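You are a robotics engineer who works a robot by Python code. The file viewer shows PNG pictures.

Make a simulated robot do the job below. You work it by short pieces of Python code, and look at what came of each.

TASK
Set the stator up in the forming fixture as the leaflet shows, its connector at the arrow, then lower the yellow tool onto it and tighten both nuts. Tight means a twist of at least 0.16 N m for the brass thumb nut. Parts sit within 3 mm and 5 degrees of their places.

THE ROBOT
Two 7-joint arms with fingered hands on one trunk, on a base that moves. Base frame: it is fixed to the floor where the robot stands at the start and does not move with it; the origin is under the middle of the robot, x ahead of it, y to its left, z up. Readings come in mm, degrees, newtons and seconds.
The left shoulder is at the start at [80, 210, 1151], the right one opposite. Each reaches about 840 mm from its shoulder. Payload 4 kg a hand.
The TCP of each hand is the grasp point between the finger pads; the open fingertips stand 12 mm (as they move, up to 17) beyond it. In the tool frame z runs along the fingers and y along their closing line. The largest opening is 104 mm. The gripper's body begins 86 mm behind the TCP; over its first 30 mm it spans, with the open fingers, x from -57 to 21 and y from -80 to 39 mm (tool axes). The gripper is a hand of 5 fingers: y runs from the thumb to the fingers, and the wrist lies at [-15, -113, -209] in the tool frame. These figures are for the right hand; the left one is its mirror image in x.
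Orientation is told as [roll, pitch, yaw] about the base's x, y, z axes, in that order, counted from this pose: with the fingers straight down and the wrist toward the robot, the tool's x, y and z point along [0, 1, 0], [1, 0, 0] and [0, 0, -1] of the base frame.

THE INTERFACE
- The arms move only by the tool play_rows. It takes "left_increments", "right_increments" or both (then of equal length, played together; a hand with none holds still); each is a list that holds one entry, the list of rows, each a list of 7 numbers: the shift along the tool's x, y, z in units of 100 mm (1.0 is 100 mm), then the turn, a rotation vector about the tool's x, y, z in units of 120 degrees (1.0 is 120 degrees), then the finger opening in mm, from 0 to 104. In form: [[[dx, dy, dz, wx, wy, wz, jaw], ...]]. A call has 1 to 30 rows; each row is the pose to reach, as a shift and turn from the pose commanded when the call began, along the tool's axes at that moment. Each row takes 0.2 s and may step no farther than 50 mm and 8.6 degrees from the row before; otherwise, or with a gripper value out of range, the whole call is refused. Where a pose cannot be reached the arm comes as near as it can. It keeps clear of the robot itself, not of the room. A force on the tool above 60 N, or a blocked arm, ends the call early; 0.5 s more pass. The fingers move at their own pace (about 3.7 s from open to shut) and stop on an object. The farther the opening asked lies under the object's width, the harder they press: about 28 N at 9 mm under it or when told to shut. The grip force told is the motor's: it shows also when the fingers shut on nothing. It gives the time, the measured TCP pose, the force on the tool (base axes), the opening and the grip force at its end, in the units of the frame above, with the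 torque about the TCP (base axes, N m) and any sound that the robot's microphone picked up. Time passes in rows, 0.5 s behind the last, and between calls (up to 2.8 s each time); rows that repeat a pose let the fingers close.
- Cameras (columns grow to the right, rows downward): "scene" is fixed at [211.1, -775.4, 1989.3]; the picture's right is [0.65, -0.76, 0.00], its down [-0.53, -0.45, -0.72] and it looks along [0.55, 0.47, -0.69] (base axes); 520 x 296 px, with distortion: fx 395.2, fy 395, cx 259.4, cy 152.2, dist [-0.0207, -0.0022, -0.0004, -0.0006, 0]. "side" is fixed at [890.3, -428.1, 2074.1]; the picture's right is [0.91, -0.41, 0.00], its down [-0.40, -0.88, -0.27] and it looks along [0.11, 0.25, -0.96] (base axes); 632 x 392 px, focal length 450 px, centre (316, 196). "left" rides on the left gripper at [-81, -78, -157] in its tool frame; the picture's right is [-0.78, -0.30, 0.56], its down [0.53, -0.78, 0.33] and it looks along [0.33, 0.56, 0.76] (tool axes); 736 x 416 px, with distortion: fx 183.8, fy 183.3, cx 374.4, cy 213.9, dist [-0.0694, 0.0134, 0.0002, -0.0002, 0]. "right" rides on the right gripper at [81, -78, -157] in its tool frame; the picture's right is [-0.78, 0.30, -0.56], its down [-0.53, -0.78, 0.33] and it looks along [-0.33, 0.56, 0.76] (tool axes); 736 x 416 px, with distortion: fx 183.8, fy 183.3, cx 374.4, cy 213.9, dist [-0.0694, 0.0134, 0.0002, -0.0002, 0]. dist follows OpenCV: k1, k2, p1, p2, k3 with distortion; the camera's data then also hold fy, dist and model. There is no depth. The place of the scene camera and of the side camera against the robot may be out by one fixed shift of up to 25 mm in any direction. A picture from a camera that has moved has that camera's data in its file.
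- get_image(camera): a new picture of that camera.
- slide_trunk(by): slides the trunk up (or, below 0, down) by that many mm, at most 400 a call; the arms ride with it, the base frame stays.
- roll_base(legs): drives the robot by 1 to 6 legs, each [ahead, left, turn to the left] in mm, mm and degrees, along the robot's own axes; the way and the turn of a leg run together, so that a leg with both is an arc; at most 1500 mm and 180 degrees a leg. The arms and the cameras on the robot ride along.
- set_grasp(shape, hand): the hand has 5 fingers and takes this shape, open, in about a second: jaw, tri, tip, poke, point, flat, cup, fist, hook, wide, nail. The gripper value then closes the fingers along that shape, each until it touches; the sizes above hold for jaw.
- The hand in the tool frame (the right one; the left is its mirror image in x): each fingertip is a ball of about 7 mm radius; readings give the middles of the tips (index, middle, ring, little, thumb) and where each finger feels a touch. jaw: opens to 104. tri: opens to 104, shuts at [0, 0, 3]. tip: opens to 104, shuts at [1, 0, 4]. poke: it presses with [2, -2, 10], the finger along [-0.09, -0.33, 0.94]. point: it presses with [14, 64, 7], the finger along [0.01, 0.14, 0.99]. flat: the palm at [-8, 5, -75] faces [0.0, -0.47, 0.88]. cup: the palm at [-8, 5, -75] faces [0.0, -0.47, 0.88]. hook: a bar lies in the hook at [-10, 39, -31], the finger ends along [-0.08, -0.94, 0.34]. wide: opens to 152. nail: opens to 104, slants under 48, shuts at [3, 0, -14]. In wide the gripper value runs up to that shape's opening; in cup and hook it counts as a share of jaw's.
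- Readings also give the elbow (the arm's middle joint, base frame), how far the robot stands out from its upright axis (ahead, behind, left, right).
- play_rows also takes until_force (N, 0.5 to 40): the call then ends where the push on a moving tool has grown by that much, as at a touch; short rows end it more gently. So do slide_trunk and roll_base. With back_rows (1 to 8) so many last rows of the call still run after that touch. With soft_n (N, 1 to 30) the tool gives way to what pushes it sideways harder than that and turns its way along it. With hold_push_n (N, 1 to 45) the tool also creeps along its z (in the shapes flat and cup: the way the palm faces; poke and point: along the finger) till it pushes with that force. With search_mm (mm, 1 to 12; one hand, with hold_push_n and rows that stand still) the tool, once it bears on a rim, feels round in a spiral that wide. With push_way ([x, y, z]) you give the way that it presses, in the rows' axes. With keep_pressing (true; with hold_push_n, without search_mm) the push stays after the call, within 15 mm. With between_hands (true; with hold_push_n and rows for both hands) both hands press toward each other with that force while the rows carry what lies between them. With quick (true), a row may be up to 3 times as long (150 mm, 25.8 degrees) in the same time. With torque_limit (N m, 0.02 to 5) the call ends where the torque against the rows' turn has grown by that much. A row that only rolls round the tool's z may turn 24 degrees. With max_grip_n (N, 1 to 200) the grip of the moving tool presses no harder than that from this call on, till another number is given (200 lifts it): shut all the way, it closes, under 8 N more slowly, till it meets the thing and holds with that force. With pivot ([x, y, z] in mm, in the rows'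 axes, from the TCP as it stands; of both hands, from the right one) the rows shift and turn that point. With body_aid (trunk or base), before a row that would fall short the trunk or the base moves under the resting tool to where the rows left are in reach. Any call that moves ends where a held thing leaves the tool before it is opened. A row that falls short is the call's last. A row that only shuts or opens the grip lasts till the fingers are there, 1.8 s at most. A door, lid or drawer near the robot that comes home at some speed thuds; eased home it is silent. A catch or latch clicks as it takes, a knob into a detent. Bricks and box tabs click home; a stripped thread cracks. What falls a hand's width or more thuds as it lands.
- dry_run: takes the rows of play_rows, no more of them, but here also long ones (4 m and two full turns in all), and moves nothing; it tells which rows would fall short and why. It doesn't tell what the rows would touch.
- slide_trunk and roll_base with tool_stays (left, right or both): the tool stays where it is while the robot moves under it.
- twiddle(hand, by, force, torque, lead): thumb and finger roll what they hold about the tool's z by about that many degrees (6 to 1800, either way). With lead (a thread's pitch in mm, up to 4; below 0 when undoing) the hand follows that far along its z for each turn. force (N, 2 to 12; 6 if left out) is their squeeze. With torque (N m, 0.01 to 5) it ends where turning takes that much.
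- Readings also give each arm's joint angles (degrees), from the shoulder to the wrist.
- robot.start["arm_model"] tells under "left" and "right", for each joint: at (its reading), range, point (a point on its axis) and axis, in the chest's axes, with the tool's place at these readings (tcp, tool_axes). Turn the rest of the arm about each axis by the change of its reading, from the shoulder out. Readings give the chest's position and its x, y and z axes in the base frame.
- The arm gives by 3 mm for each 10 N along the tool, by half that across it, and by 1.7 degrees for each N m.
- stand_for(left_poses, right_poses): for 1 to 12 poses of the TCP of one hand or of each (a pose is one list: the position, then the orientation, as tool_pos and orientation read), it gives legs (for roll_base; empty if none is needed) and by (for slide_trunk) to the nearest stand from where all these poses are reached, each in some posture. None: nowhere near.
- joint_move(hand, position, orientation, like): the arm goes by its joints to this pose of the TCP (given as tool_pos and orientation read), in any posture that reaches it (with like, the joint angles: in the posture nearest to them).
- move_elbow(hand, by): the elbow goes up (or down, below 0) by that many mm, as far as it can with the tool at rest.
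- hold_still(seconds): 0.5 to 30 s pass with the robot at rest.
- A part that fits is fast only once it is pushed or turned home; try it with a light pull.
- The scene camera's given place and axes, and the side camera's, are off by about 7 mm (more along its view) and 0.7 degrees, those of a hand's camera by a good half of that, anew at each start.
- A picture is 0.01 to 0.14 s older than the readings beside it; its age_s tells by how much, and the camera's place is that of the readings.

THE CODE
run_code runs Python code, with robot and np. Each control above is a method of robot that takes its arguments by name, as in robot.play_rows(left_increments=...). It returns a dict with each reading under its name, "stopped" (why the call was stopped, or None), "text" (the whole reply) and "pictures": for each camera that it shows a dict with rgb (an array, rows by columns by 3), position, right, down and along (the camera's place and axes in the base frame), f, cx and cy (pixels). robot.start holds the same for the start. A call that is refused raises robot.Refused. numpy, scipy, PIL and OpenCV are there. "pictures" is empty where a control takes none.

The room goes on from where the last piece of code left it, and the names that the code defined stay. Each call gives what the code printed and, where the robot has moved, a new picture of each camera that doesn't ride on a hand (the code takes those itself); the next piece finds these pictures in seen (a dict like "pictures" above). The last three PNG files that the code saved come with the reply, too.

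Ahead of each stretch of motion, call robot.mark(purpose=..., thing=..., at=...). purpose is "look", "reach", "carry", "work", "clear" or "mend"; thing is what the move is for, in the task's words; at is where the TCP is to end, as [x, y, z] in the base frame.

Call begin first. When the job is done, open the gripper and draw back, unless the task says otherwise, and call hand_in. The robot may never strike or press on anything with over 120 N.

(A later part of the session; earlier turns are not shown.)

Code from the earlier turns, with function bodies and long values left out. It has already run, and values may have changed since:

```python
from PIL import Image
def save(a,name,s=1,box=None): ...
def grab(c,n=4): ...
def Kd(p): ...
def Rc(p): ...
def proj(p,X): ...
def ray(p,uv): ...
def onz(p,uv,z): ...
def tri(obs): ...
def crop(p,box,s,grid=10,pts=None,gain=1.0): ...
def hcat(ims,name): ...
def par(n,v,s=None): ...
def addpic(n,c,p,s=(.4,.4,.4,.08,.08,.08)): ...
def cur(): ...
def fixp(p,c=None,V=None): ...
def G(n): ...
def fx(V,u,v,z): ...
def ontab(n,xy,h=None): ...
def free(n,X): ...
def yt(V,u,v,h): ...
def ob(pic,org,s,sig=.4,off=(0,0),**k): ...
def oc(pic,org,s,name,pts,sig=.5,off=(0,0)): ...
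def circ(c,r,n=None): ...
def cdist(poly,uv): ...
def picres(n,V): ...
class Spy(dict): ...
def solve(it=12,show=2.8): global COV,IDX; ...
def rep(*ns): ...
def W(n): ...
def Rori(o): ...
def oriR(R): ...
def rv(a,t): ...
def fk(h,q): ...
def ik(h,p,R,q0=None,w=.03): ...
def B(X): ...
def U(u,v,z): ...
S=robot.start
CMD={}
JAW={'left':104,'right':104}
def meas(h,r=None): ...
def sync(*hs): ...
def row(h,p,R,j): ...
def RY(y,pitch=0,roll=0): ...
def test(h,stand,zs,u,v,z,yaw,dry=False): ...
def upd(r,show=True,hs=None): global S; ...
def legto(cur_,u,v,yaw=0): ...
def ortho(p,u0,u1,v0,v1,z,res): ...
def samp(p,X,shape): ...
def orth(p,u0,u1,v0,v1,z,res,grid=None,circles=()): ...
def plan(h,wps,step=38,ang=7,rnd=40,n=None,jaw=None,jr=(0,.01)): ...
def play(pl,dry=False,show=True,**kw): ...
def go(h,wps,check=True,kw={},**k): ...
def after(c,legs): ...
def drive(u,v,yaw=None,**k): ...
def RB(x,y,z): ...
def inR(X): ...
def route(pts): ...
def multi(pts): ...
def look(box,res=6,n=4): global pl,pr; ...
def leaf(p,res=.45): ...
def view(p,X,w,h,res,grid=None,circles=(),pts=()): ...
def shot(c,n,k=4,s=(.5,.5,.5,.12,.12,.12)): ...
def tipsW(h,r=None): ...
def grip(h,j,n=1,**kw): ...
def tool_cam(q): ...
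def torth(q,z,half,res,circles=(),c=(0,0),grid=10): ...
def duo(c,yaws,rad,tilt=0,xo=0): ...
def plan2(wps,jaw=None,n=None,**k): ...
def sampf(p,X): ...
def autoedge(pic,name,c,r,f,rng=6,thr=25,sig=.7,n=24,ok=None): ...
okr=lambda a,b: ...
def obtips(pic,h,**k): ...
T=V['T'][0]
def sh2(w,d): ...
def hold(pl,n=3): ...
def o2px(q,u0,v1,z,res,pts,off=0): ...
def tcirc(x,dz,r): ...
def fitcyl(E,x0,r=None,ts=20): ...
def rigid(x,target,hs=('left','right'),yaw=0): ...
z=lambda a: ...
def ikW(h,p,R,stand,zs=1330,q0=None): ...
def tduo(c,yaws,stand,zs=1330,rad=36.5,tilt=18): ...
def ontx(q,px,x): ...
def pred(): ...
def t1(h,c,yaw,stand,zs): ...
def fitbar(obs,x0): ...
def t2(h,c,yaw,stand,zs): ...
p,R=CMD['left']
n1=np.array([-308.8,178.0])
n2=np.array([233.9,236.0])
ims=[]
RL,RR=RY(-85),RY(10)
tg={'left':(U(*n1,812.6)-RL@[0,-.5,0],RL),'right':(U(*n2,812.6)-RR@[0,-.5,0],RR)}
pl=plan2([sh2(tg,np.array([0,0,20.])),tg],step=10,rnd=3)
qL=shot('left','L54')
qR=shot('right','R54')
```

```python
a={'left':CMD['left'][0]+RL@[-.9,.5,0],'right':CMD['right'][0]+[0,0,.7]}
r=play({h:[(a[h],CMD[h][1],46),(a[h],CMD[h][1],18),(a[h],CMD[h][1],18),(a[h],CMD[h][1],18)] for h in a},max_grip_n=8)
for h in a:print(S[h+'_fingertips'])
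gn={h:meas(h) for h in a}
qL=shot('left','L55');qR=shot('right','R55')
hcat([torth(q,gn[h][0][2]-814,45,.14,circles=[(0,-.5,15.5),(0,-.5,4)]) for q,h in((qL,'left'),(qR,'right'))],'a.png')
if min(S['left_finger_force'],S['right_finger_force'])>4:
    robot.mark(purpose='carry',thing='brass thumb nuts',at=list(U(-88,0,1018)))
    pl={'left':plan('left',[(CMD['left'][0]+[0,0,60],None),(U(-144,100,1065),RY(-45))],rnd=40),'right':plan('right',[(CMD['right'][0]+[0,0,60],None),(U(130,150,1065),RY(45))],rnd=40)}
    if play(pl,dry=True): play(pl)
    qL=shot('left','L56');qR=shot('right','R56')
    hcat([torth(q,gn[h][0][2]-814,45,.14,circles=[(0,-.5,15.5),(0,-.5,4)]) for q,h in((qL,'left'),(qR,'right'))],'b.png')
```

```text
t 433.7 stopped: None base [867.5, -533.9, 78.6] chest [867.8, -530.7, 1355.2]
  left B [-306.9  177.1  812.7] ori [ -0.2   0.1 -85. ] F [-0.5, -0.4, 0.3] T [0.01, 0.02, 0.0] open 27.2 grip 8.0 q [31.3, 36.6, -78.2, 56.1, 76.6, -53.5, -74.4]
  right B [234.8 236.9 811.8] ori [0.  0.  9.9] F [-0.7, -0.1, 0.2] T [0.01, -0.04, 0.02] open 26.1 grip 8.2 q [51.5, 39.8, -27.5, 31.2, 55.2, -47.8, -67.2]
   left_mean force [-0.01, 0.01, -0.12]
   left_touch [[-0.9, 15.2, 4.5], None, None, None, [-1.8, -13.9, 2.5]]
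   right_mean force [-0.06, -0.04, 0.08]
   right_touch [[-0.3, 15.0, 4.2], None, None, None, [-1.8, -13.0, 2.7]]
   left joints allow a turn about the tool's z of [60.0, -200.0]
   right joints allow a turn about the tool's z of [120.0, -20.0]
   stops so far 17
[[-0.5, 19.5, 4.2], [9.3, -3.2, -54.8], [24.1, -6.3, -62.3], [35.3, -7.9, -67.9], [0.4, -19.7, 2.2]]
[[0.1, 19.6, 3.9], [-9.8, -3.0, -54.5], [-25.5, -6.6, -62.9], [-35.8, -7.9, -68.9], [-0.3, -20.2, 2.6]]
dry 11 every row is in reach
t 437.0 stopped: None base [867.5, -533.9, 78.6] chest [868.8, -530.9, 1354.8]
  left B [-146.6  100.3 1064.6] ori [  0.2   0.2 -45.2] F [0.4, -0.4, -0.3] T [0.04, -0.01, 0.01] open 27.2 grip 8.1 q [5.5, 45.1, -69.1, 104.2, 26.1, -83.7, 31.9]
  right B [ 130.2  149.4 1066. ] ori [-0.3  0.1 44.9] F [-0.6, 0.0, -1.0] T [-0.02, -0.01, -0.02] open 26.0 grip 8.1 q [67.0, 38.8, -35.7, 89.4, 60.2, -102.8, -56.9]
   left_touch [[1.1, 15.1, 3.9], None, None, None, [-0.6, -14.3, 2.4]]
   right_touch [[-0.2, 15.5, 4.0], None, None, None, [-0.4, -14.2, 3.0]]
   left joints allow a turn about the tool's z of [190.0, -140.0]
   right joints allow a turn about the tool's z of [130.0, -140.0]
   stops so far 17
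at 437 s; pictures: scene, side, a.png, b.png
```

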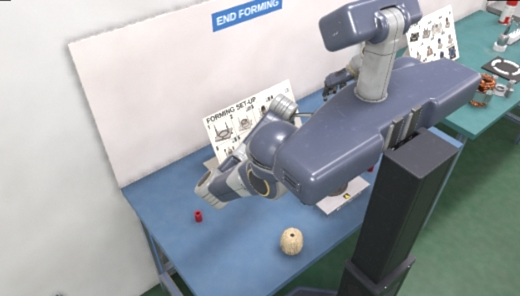

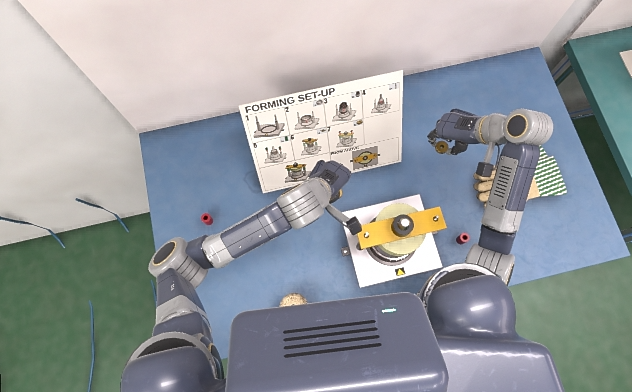

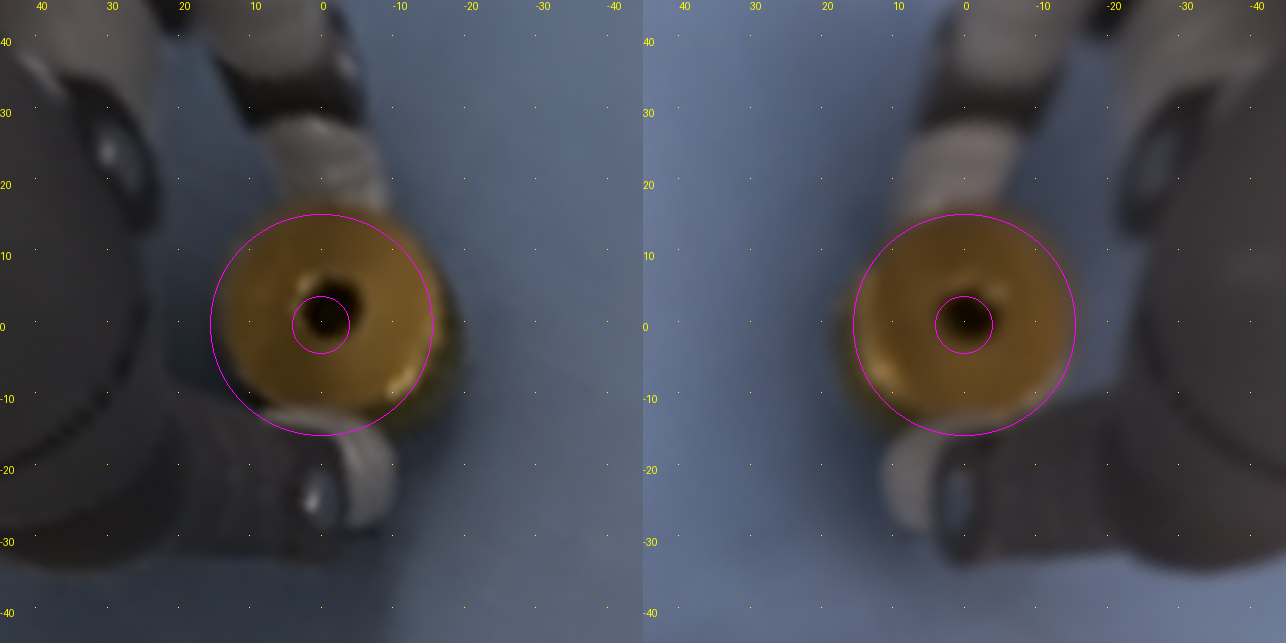

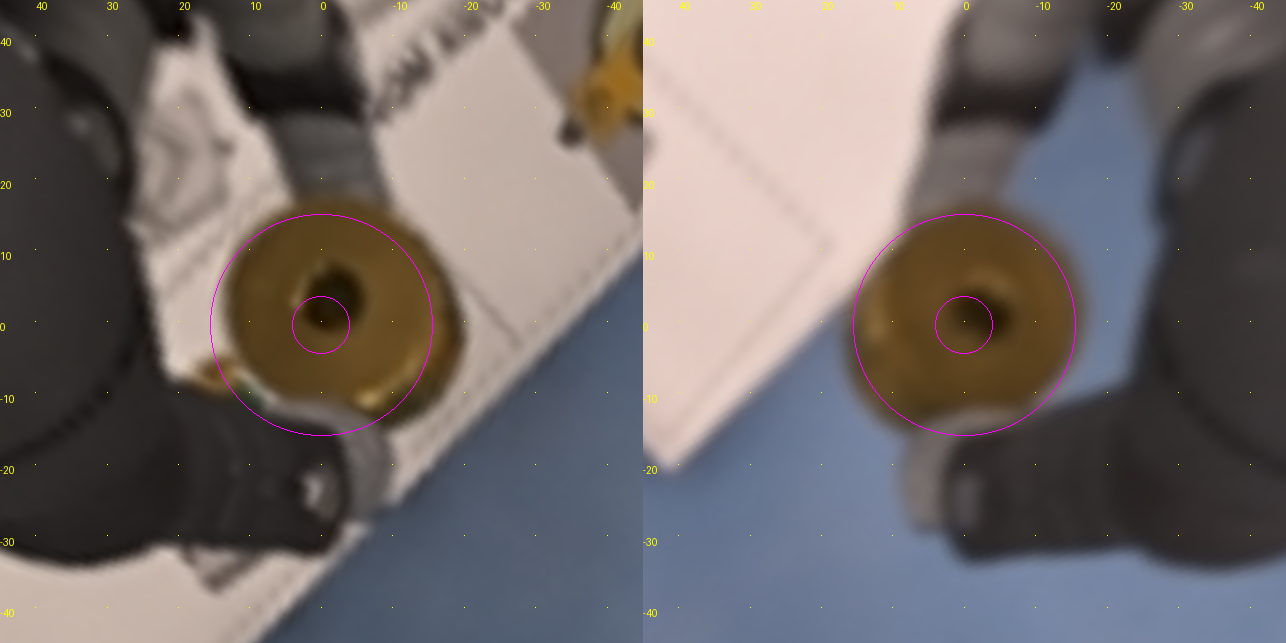

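```python
drive(-200,-390,0)
RL,RR=RY(-45),RY(45)
no={'left':np.array([-1.6,2.3,0]),'right':np.array([-1.8,1.0,0])};PO={'left':(-88.04,0),'right':(88.04,0)}
tg={'left':(U(*PO['left'],1024)-RL@no['left'],RL),'right':(U(*PO['right'],1024)-RR@no['right'],RR)}
pl=plan2([sh2(tg,np.array([0,0,22.])),tg],step=25,rnd=15)
if play(pl,dry=True): play(hold(pl,1))
for h in tg:print(h,'err',B(meas(h)[0])-B(tg[h][0]))
qL=shot('left','L57');qR=shot('right','R57')
hcat([Image.fromarray(q['rgb'].astype(np.uint8)) for q in(qL,qR)],'a.png')
def gam(q,g=.7):
    q=dict(q);q['rgb']=np.clip(255*(q['rgb']/255)**g,0,255);return q
def nutview(h,f,zn=None):
    zn=zn or meas(h)[0][2]-(gn[h][0][2]-814);print(h,'nut top',zn)
    cs=[(U(*PO[h],1005.8),4),(U(*PO[h],zn),15.3),(U(*PO[h],zn),4),(U(*PO[h],986.5),6.7)]
    hcat([view(gam(q),U(*PO[h],1005),60,90,.12,grid=10,circles=cs) for q in(qL,qR)],f)
nutview('left','b.png');nutview('right','c.png');print(B(qL['position']),B(qR['position']))
```

```text
leg [-102.5  -57.1    0.8] t 438.8 None at [-197.2 -391.9   79.4] [905.7, -646.4, 1356.1]
dry 8 every row is in reach
t 440.9 stopped: None base [906.1, -647.6, 79.4] chest [903.1, -644.0, 1354.9]
  left B [ -92.5    0.1 1024.7] ori [  0.2  -0.2 -45.1] F [0.4, -0.7, -0.8] T [-0.02, 0.0, 0.01] open 27.0 grip 7.8 q [7.9, 39.9, -72.8, 100.7, 21.8, -76.8, 29.7]
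  right B [  87.6    0.2 1022.7] ori [ 0.2  0.  45.2] F [-0.2, -1.0, -0.1] T [0.01, 0.04, -0.01] open 26.0 grip 8.0 q [70.7, 16.6, -41.3, 108.6, 48.0, -102.9, -55.7]
   left_touch [[-0.3, 13.3, 3.6], None, None, None, [-1.1, -16.1, 3.4]]
   right_touch [[0.0, 14.2, 4.8], None, None, None, [-1.1, -14.4, 2.5]]
   left joints allow a turn about the tool's z of [190.0, -70.0]
   right joints allow a turn about the tool's z of [120.0, -170.0]
   stops so far 17
left err [-1.7  0.6  0.7]
right err [ 0.1  2.2 -1.3]
left nut top 1026.0
right nut top 1024.9
[ -87.8 -112.1 1179.9] [  81.2 -112.2 1180.9]
at 441 s; pictures: scene, side, a.png, b.png, c.png
```

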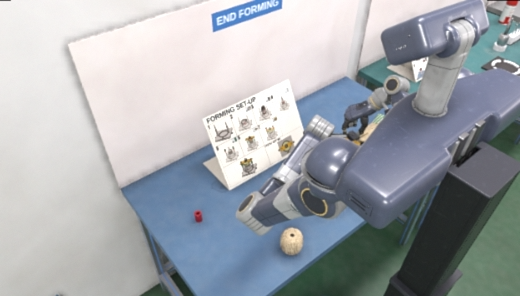

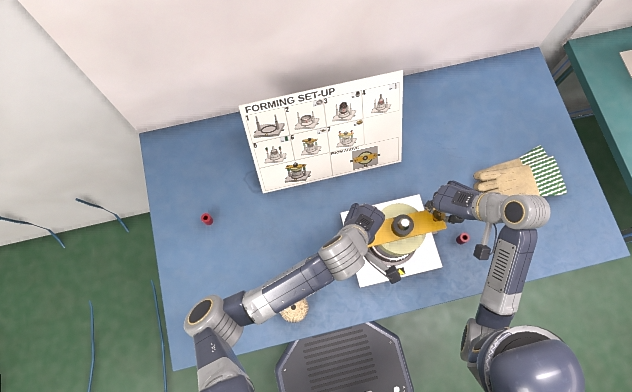

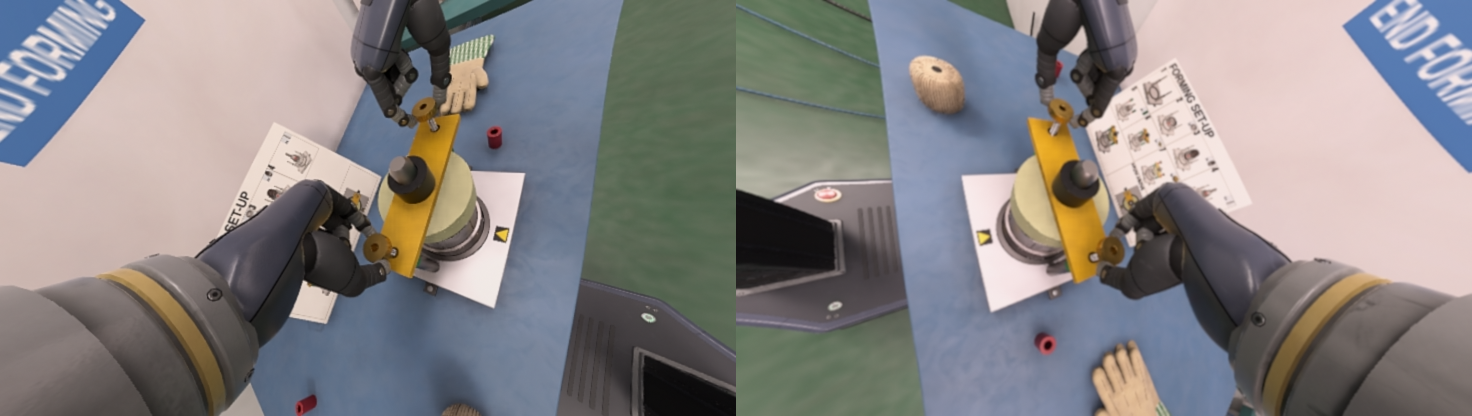

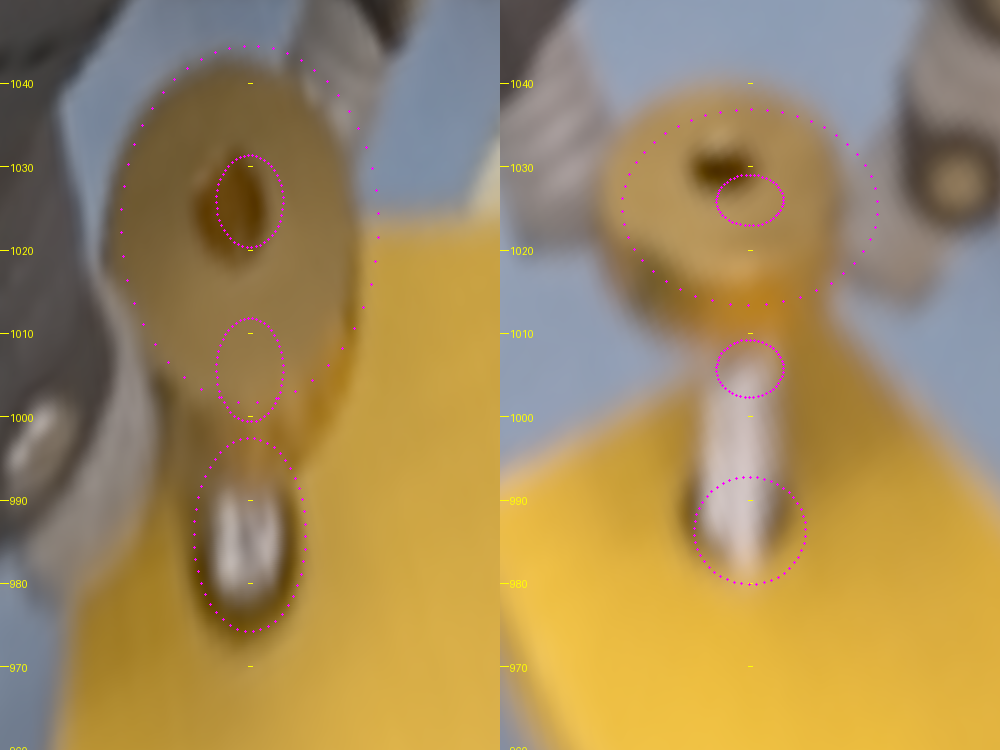

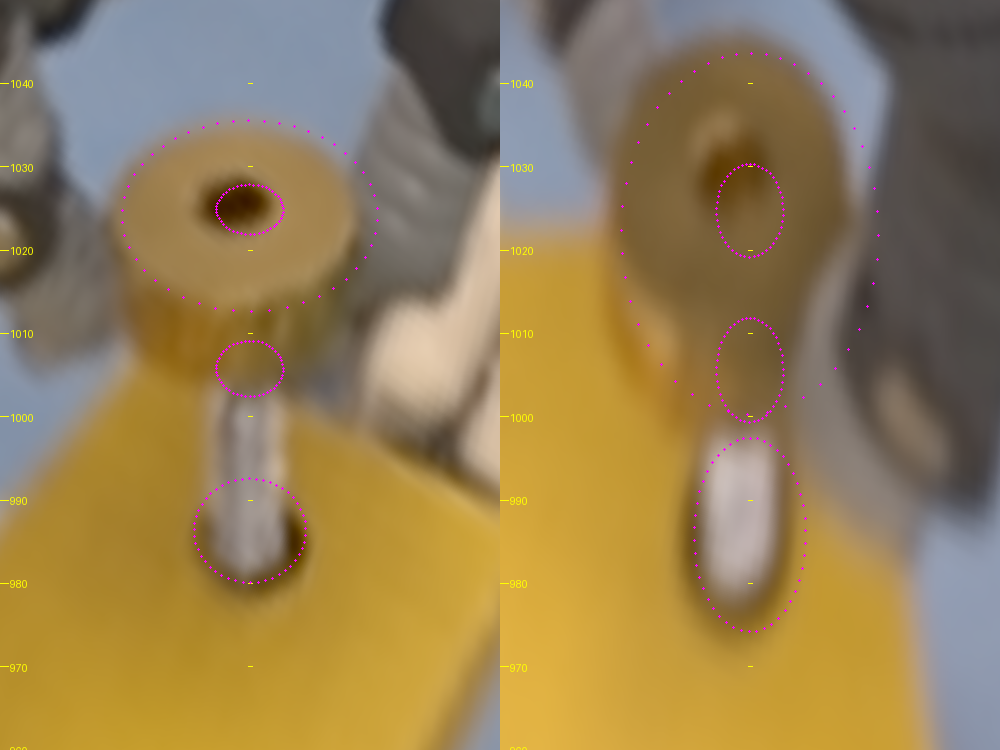

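```python
sync();D=lambda *a:U(*a)-U(0,0,0)
tg={'left':(CMD['left'][0]+D(1.7,1.7,-5.5),RL),'right':(CMD['right'][0]+D(1.1,-1.3,-4.5),RR)}
b0={h:B(meas(h)[0]) for h in tg}
play(hold(plan2([tg],step=4),1))
for h in tg:print(h,'moved',B(meas(h)[0])-b0[h])
qL=shot('left','L58');qR=shot('right','R58')
nutview('left','b.png');nutview('right','c.png')
```

```text
t 442.1 stopped: None base [906.1, -647.6, 79.4] chest [903.1, -644.0, 1354.9]
  left B [ -88.7    2.4 1018.9] ori [ -0.3  -0.2 -44.9] F [0.4, 0.1, -0.7] T [0.02, -0.01, -0.02] open 27.0 grip 8.2 q [7.8, 39.4, -72.7, 99.4, 21.9, -75.4, 29.3]
  right B [  87.7   -2.6 1019.3] ori [-0.4 -0.1 44.8] F [-0.1, 0.5, -0.2] T [0.01, -0.01, 0.0] open 26.0 grip 7.8 q [71.4, 15.1, -41.3, 109.1, 46.8, -102.4, -56.8]
   left_touch [[-0.2, 13.8, 3.6], None, None, None, [-1.0, -14.4, 3.0]]
   right_touch [[0.7, 14.7, 3.1], None, None, None, [-1.0, -14.1, 2.6]]
   left joints allow a turn about the tool's z of [190.0, -70.0]
   right joints allow a turn about the tool's z of [120.0, -170.0]
   stops so far 17
left moved [ 3.8  2.3 -5.8]
right moved [ 0.1 -2.8 -3.4]
left nut top 1020.1999999999999
right nut top 1021.5
at 442 s; pictures: scene, side, b.png, c.png
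```

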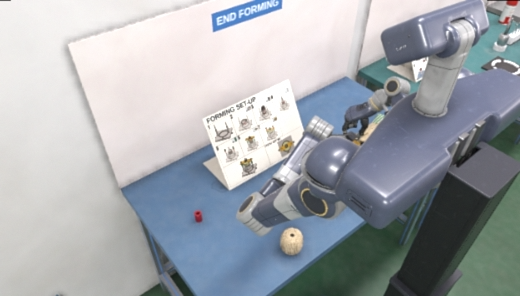

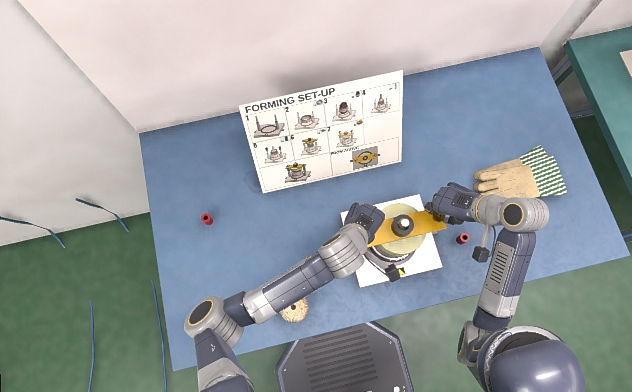

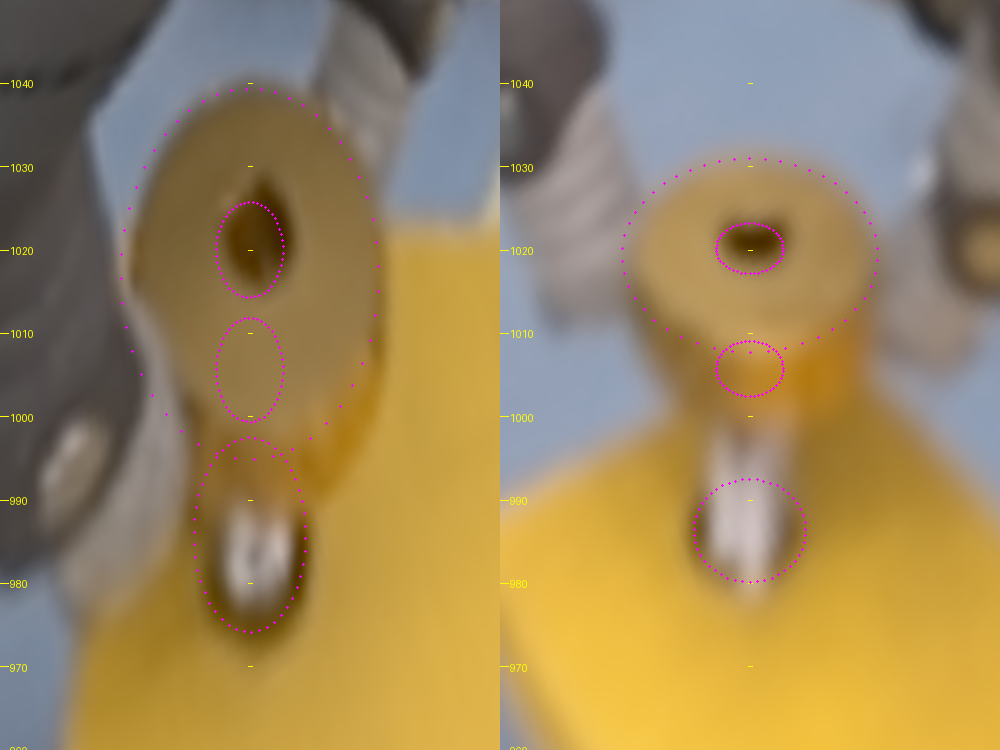

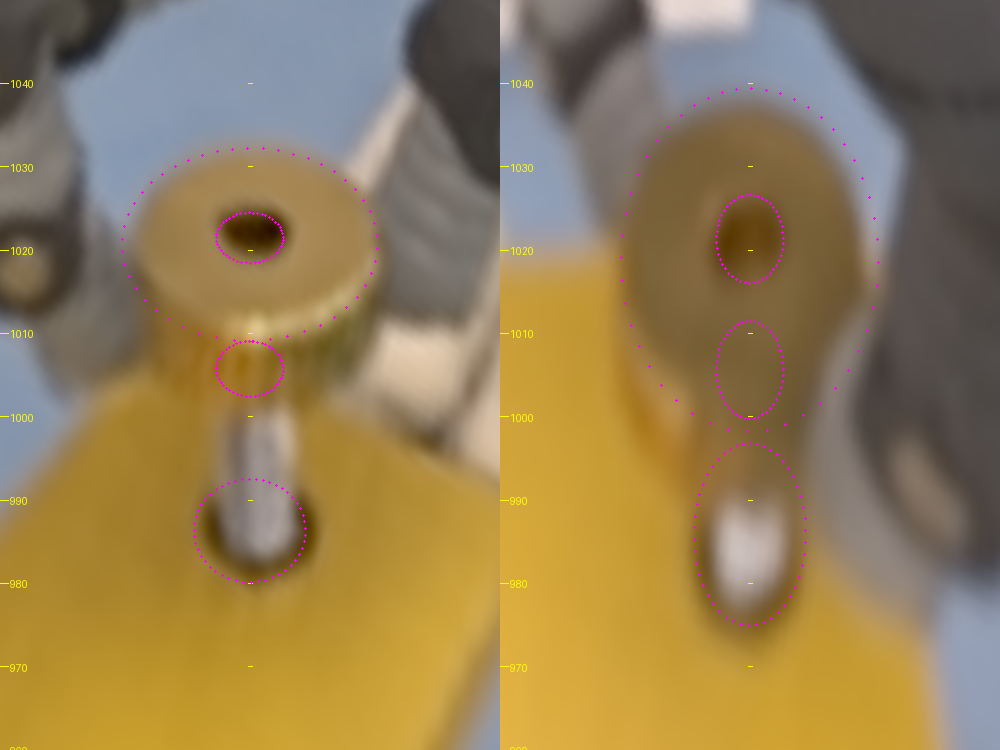

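```python
sync();p,R=CMD['left']
r=play({'left':[(p,R,18)]*9},hold_push_n=2.5);print(r['text'][:400])
qL=shot('left','L59');qR=shot('right','R59')
nutview('left','b.png')
print([k for k in r if k not in('pictures','text')])
```

```text
t 444.1 stopped: None base [906.1, -647.6, 79.4] chest [902.9, -644.2, 1354.8]
  left B [ -88.5    2.8 1010.2] ori [ -0.3  -0.2 -44.9] F [0.3, -0.2, -1.0] T [-0.02, -0.03, -0.03] open 27.0 grip 7.7 q [8.2, 38.5, -73.4, 98.7, 21.1, -74.1, 28.9]
   left_mean force [-0.34, -0.26, -0.3]
   left_touch [[0.4, 14.5, 3.7], None, None, None, [-0.6, -15.5, 2.4]]
   right_mean force [0.05, 0.05, -0.46]
   right_touch [[-0.1, 15.2, 4.1], None, None, None, [-0.8, -14.4, 2.9]]
   left joints allow a turn about the tool's z of [190.0, -70.0]
   stops so far 17
time_s: 444.1
left_tool_pos: [1086.1, -280.0, 1010.2]
left_orientation: [-0.3, -0.2, 34.5]
left_ft_force: [0.3, -0.2, -1.0]
left_mean force: [-0.34, -0.26, -0.3]
left_torque: [-0.02, -0.03, -0.03]
left_opening: 27.0
left_finger_force: 7.7
left_shape: tip
left_fingertips: [[-1.0, 18.8, 4.0], [8.3, -1.9, -58.3], [25.4, -4.0, -64.9], [37.4, -5.6, -71.4], [-1.0, -19.5, 2.3]]
left_touch: [[0.4, 14.5, 3
left nut top 1011.5
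['stopped', 'time_s', 'left_tool_pos', 'left_orientation', 'left_ft_force', 'left_mean force', 'left_torque', 'left_opening', 'left_finger_force', 'left_shape', 'left_fingertips', 'left_touch', 'left_joint angles', 'left_elbow', 'right_tool_pos', 'right_orientation', 'right_ft_force', 'right_mean force', 'right_torque', 'right_opening', 'right_finger_force', 'right_shape', 'right_fingertips', 'right_touch', 'right_joint angles', 'right_elbow', "left joints allow a turn about the tool's z of", 'trunk travel left (down, up)', 'robot x, y, heading', 'stands out', 'chest position', 'chest axes', 'stops so far']
at 444 s; pictures: scene, side, b.png
```

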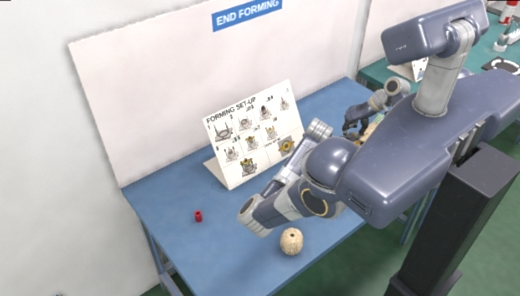

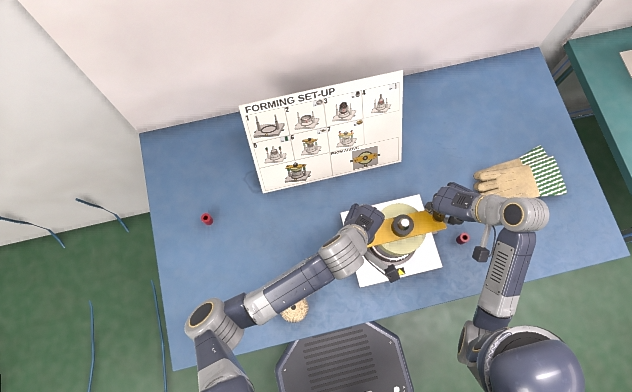

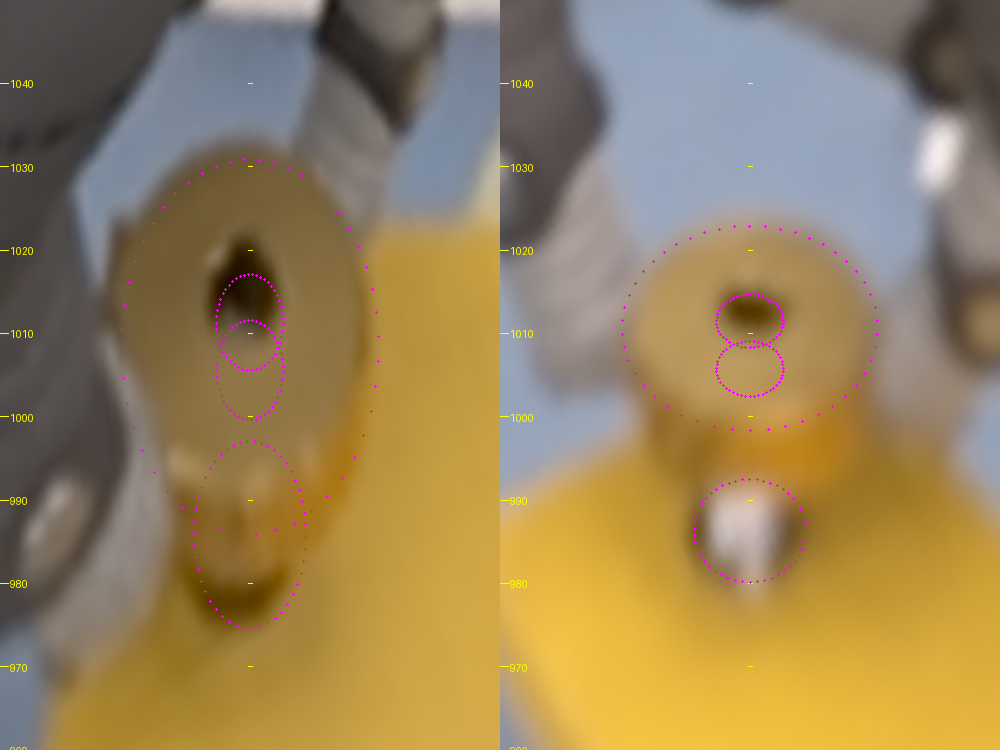

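```python
sync()
r=play({h:[(*CMD[h],18)]*16 for h in CMD},hold_push_n=2.5)
qL=shot('left','L60');qR=shot('right','R60')
nutview('left','b.png');nutview('right','c.png')
```

```text
t 447.7 stopped: None base [906.1, -647.6, 79.4] chest [903.1, -644.8, 1355.3]
  left B [ -90.4    2.1 1004.2] ori [ -0.3  -0.2 -44.9] F [-1.0, -1.7, 2.1] T [-0.04, 0.02, 0.0] open 25.7 grip 8.7 q [8.6, 37.6, -73.9, 98.0, 20.5, -73.1, 28.6]
  right B [  86.1   -1.6 1008. ] ori [-0.5 -0.1 44.8] F [1.8, 0.4, 0.6] T [0.01, 0.02, 0.02] open 24.7 grip 8.2 q [71.8, 13.5, -41.5, 108.0, 45.4, -101.1, -58.9]
   left_mean force [-0.87, -0.65, 1.12]
   left_touch [[0.0, 13.3, 4.2], None, None, None, [-0.3, -14.8, 3.3]]
   right_mean force [0.76, 0.33, -0.28]
   right_touch [[0.4, 15.1, 4.1], None, None, None, [0.0, -13.5, 3.3]]
   left joints allow a turn about the tool's z of [190.0, -80.0]
   right joints allow a turn about the tool's z of [120.0, -170.0]
   stops so far 17
left nut top 1005.5
right nut top 1010.2
at 448 s; pictures: scene, side, b.png, c.png
```

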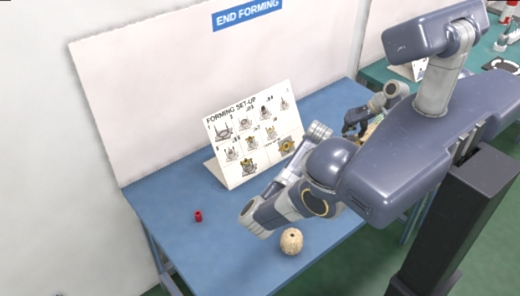

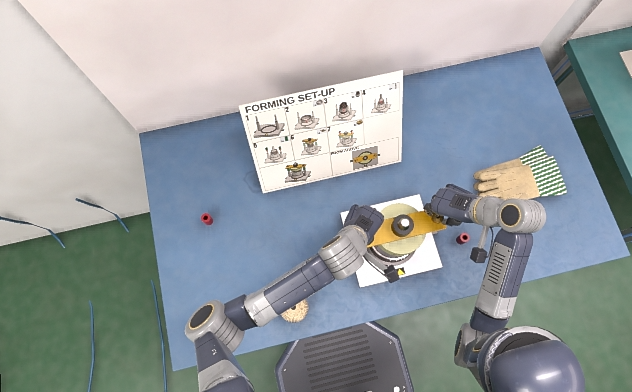

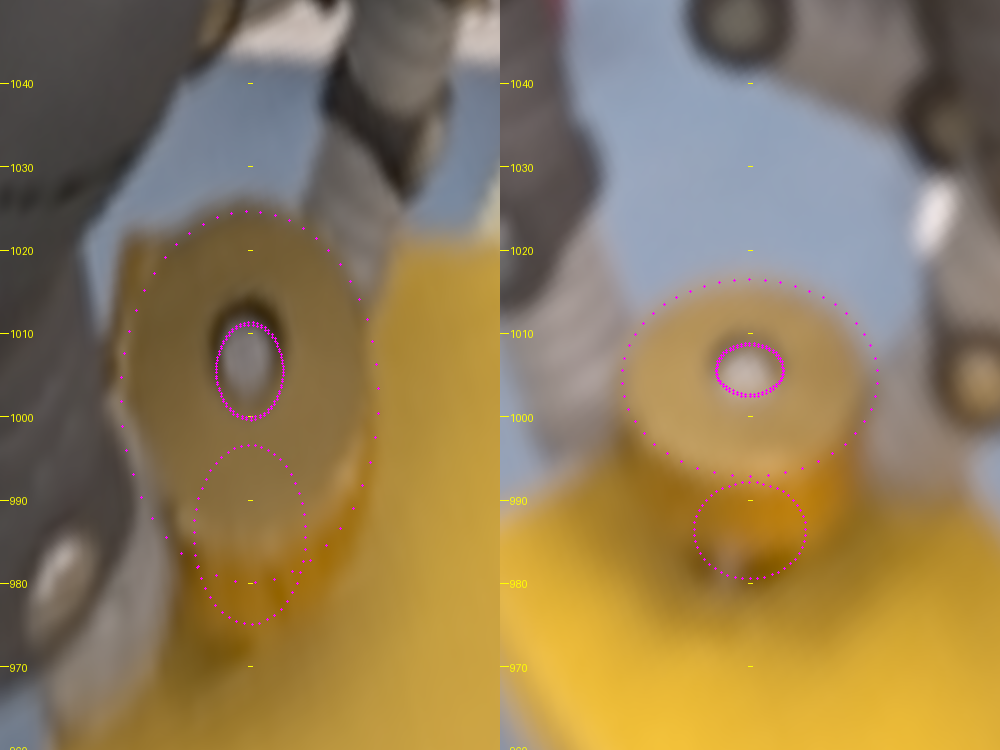

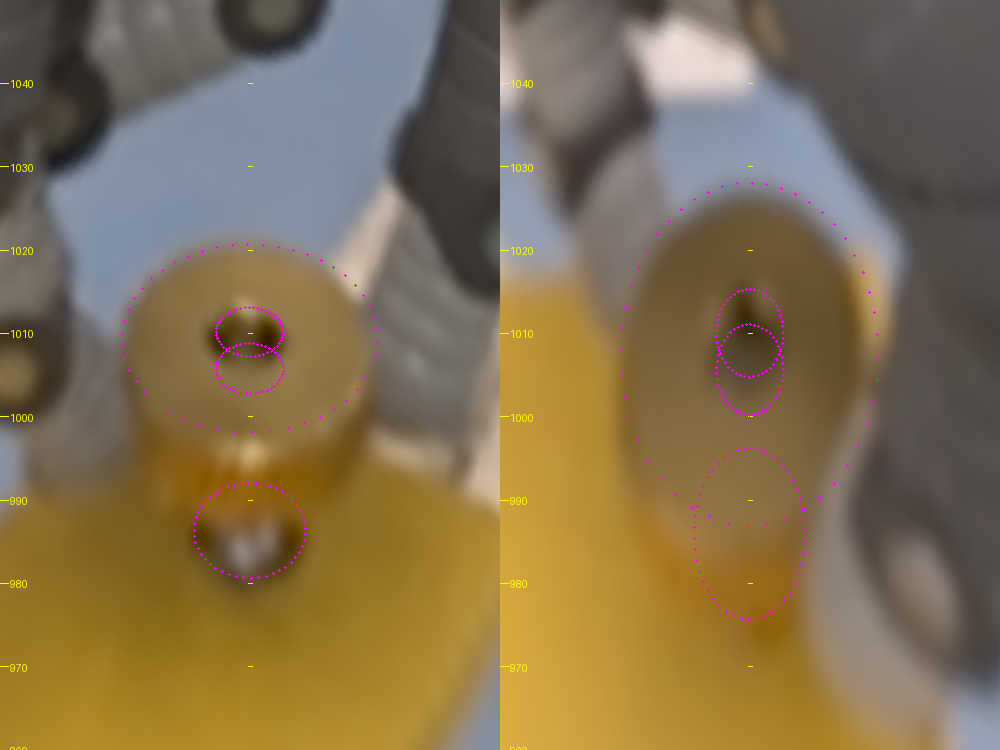

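```python
sync()
r=play({h:[(*CMD[h],18)]*11 for h in CMD},hold_push_n=3)
qL=shot('left','L61');qR=shot('right','R61')
nutview('left','b.png');nutview('right','c.png')
hcat([torth(gam(q),gn[h][0][2]-814,45,.14,circles=[(0,0,15.3),(0,0,4)]) for q,h in((qL,'left'),(qR,'right'))],'a.png')
```

```text
t 450.0 stopped: None base [906.1, -647.6, 79.4] chest [903.0, -644.7, 1355.3]
  left B [ -90.5    2.2 1004.1] ori [ -0.3  -0.2 -44.9] F [-0.3, -1.4, 1.8] T [0.03, 0.03, -0.02] open 26.6 grip 8.0 q [8.6, 37.6, -73.9, 98.0, 20.5, -73.0, 28.6]
  right B [  87.    -0.3 1002.8] ori [-0.5 -0.1 44.8] F [2.3, 1.4, 1.9] T [-0.02, -0.01, -0.01] open 24.1 grip 8.1 q [71.9, 12.9, -41.4, 107.6, 44.9, -100.6, -59.8]
   left_mean force [-1.52, -1.2, 2.48]
   left_touch [[-0.2, 14.0, 4.2], None, None, None, [-1.3, -15.0, 3.3]]
   right_mean force [2.08, 1.16, 0.88]
   right_touch [[0.6, 15.7, 3.4], None, None, None, [0.2, -14.1, 3.6]]
   left joints allow a turn about the tool's z of [190.0, -80.0]
   right joints allow a turn about the tool's z of [120.0, -170.0]
   stops so far 17
left nut top 1005.4
right nut top 1005.0
at 450 s; pictures: scene, side, b.png, c.png, a.png
```

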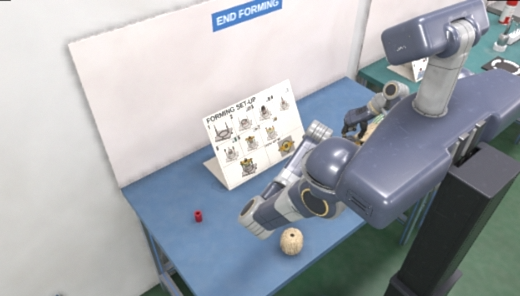

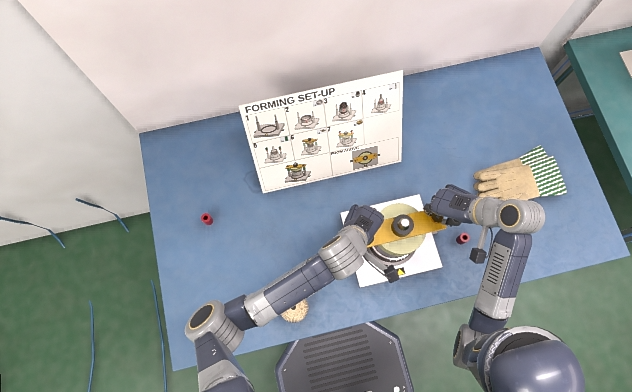

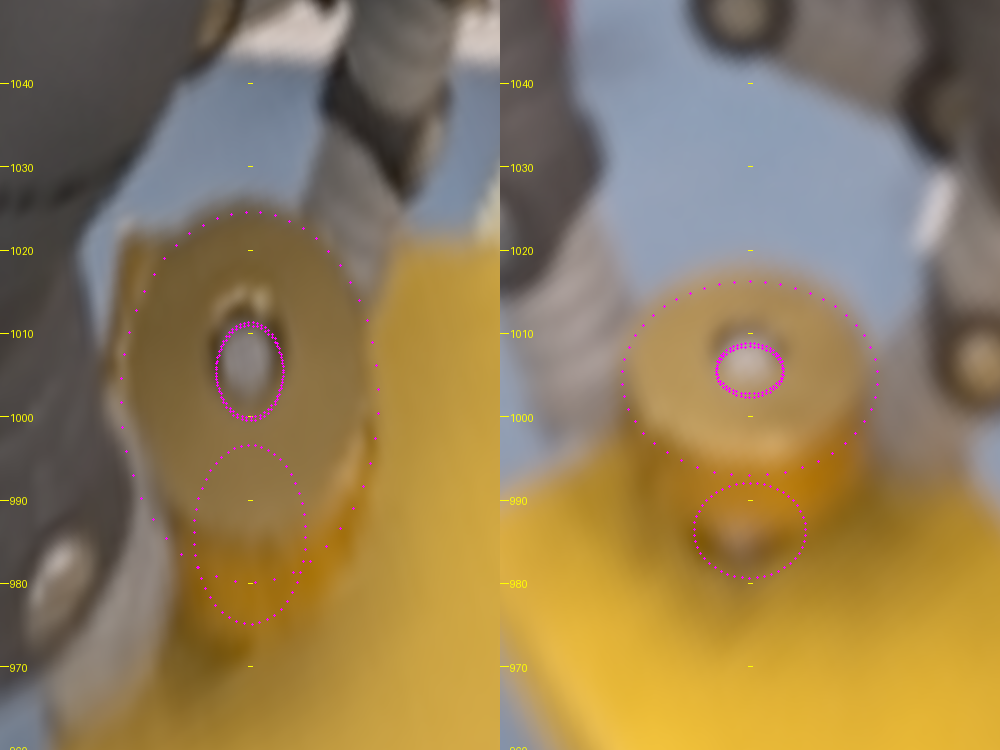

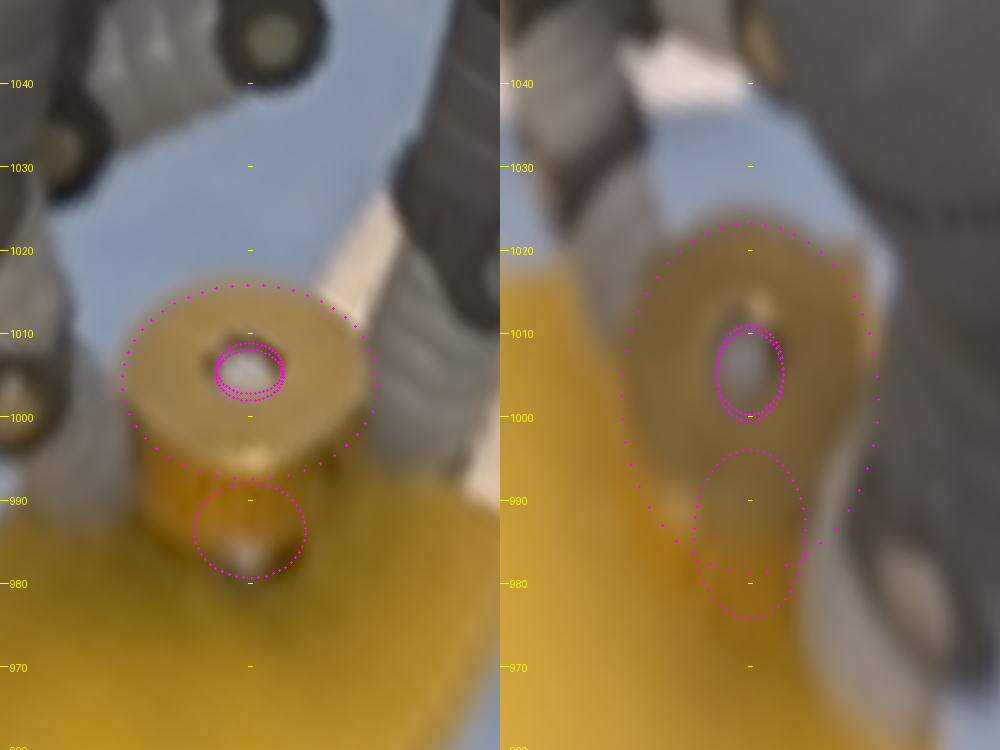

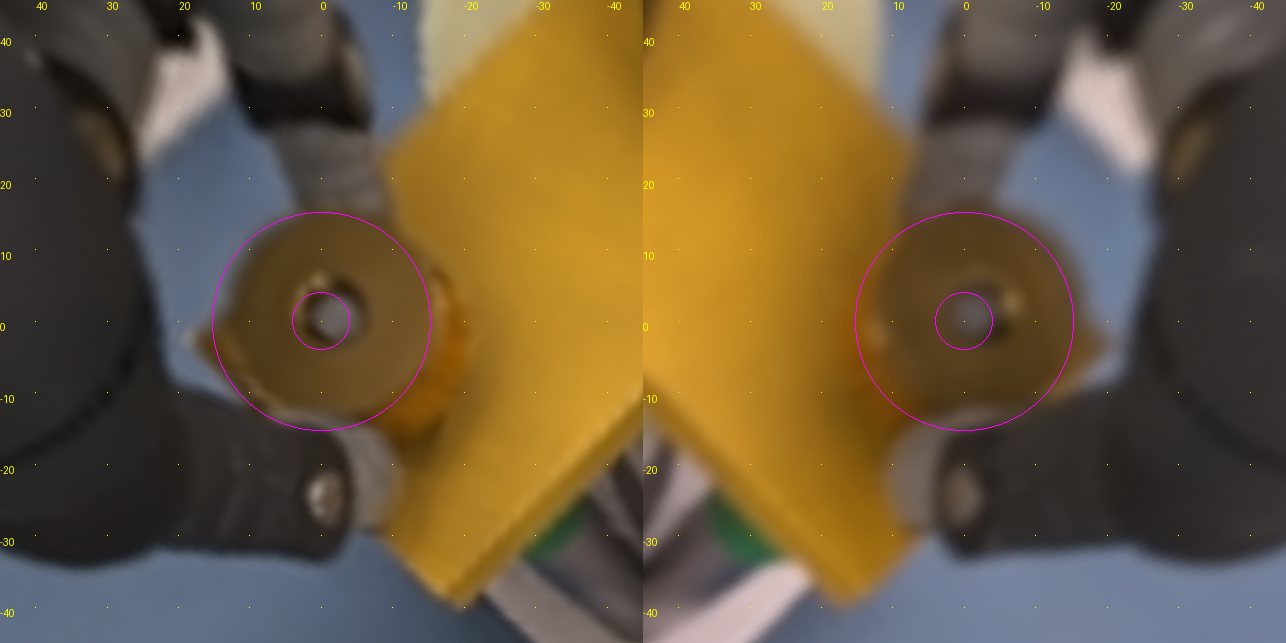

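```python
robot.mark(purpose='work',thing='left brass thumb nut',at=list(U(-88,0,998)))
r=upd(robot.twiddle(hand='left',by=720,lead=1.5));sync()
print([l for l in r['text'].split('\n') if not l.startswith(('right','left_','chest','robot','trunk','stands'))])
qL=shot('left','L62');qR=shot('right','R62')
nutview('left','b.png')
```

```text
t 489.9 stopped: None base [906.1, -647.6, 79.4] chest [903.4, -644.5, 1355.3]
  left B [ -90.     2.3 1000.2] ori [ -0.2   0.2 -44.9] F [0.1, -0.2, 0.0] T [0.02, 0.02, -0.02] open 34.1 grip 0.0 q [8.6, 37.3, -74.0, 97.6, 20.1, -72.8, 28.6]
  right B [  87.2    0.  1002.9] ori [-0.5 -0.1 44.8] F [2.8, 0.2, 2.7] T [0.01, -0.02, -0.02] open 23.1 grip 8.5 q [71.9, 13.0, -41.4, 107.6, 45.0, -100.6, -59.7]
   right_touch [[1.5, 15.5, 3.6], None, None, None, [0.6, -13.0, 2.9]]
   stops so far 17
   fingers rolled 721.0
   strokes 20
['time_s: 489.9', 'stops so far: 17', 'fingers rolled: 721.0', 'strokes: 20']
left nut top 1001.5
at 490 s; pictures: scene, side, b.png
```

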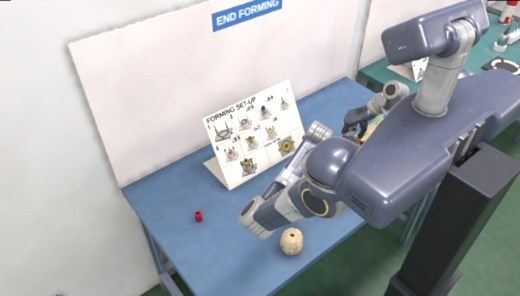

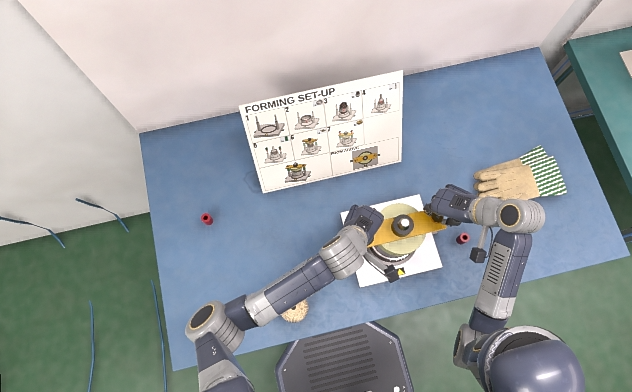

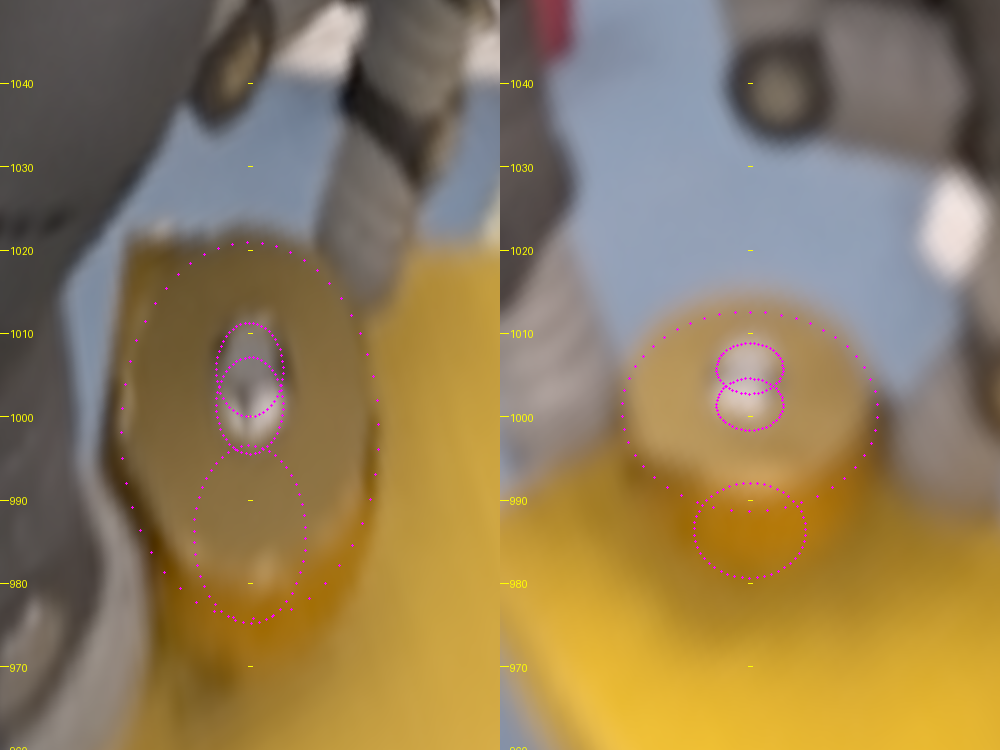

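```python
robot.mark(purpose='work',thing='right brass thumb nut',at=list(U(88,0,998)))
r=upd(robot.twiddle(hand='right',by=1080,lead=1.0));sync()
print([l for l in r['text'].split('\n') if not l.startswith(('right_','left_','chest','robot','trunk','stands'))])
qL=shot('left','L63');qR=shot('right','R63')
nutview('right','b.png')
```

```text
t 541.5 stopped: it turns too hard, or the strokes slip, at about 0.21 N m base [906.1, -647.6, 79.4] chest [903.1, -644.3, 1355.3]
  left B [ -90.2    2.3 1000.2] ori [ -0.2   0.2 -44.9] F [0.5, 0.4, -0.2] T [-0.02, -0.01, -0.02] open 35.0 grip 0.0 q [8.6, 37.3, -74.0, 97.6, 20.1, -72.8, 28.6]
  right B [ 87.5  -0.7 999. ] ori [-0.4 -0.1 44.8] F [0.4, -0.2, -0.1] T [0.0, -0.01, 0.01] open 33.5 grip 0.2 q [72.0, 12.4, -41.5, 107.2, 44.6, -100.2, -60.3]
   stops so far 17
   fingers rolled 1066.0
   strokes 26
['time_s: 541.5', 'stops so far: 17', 'fingers rolled: 1066.0', 'strokes: 26', 'stopped: it turns too hard, or the strokes slip, at about 0.21 N m']
right nut top 1001.2
at 541 s; pictures: scene, side, b.png
```

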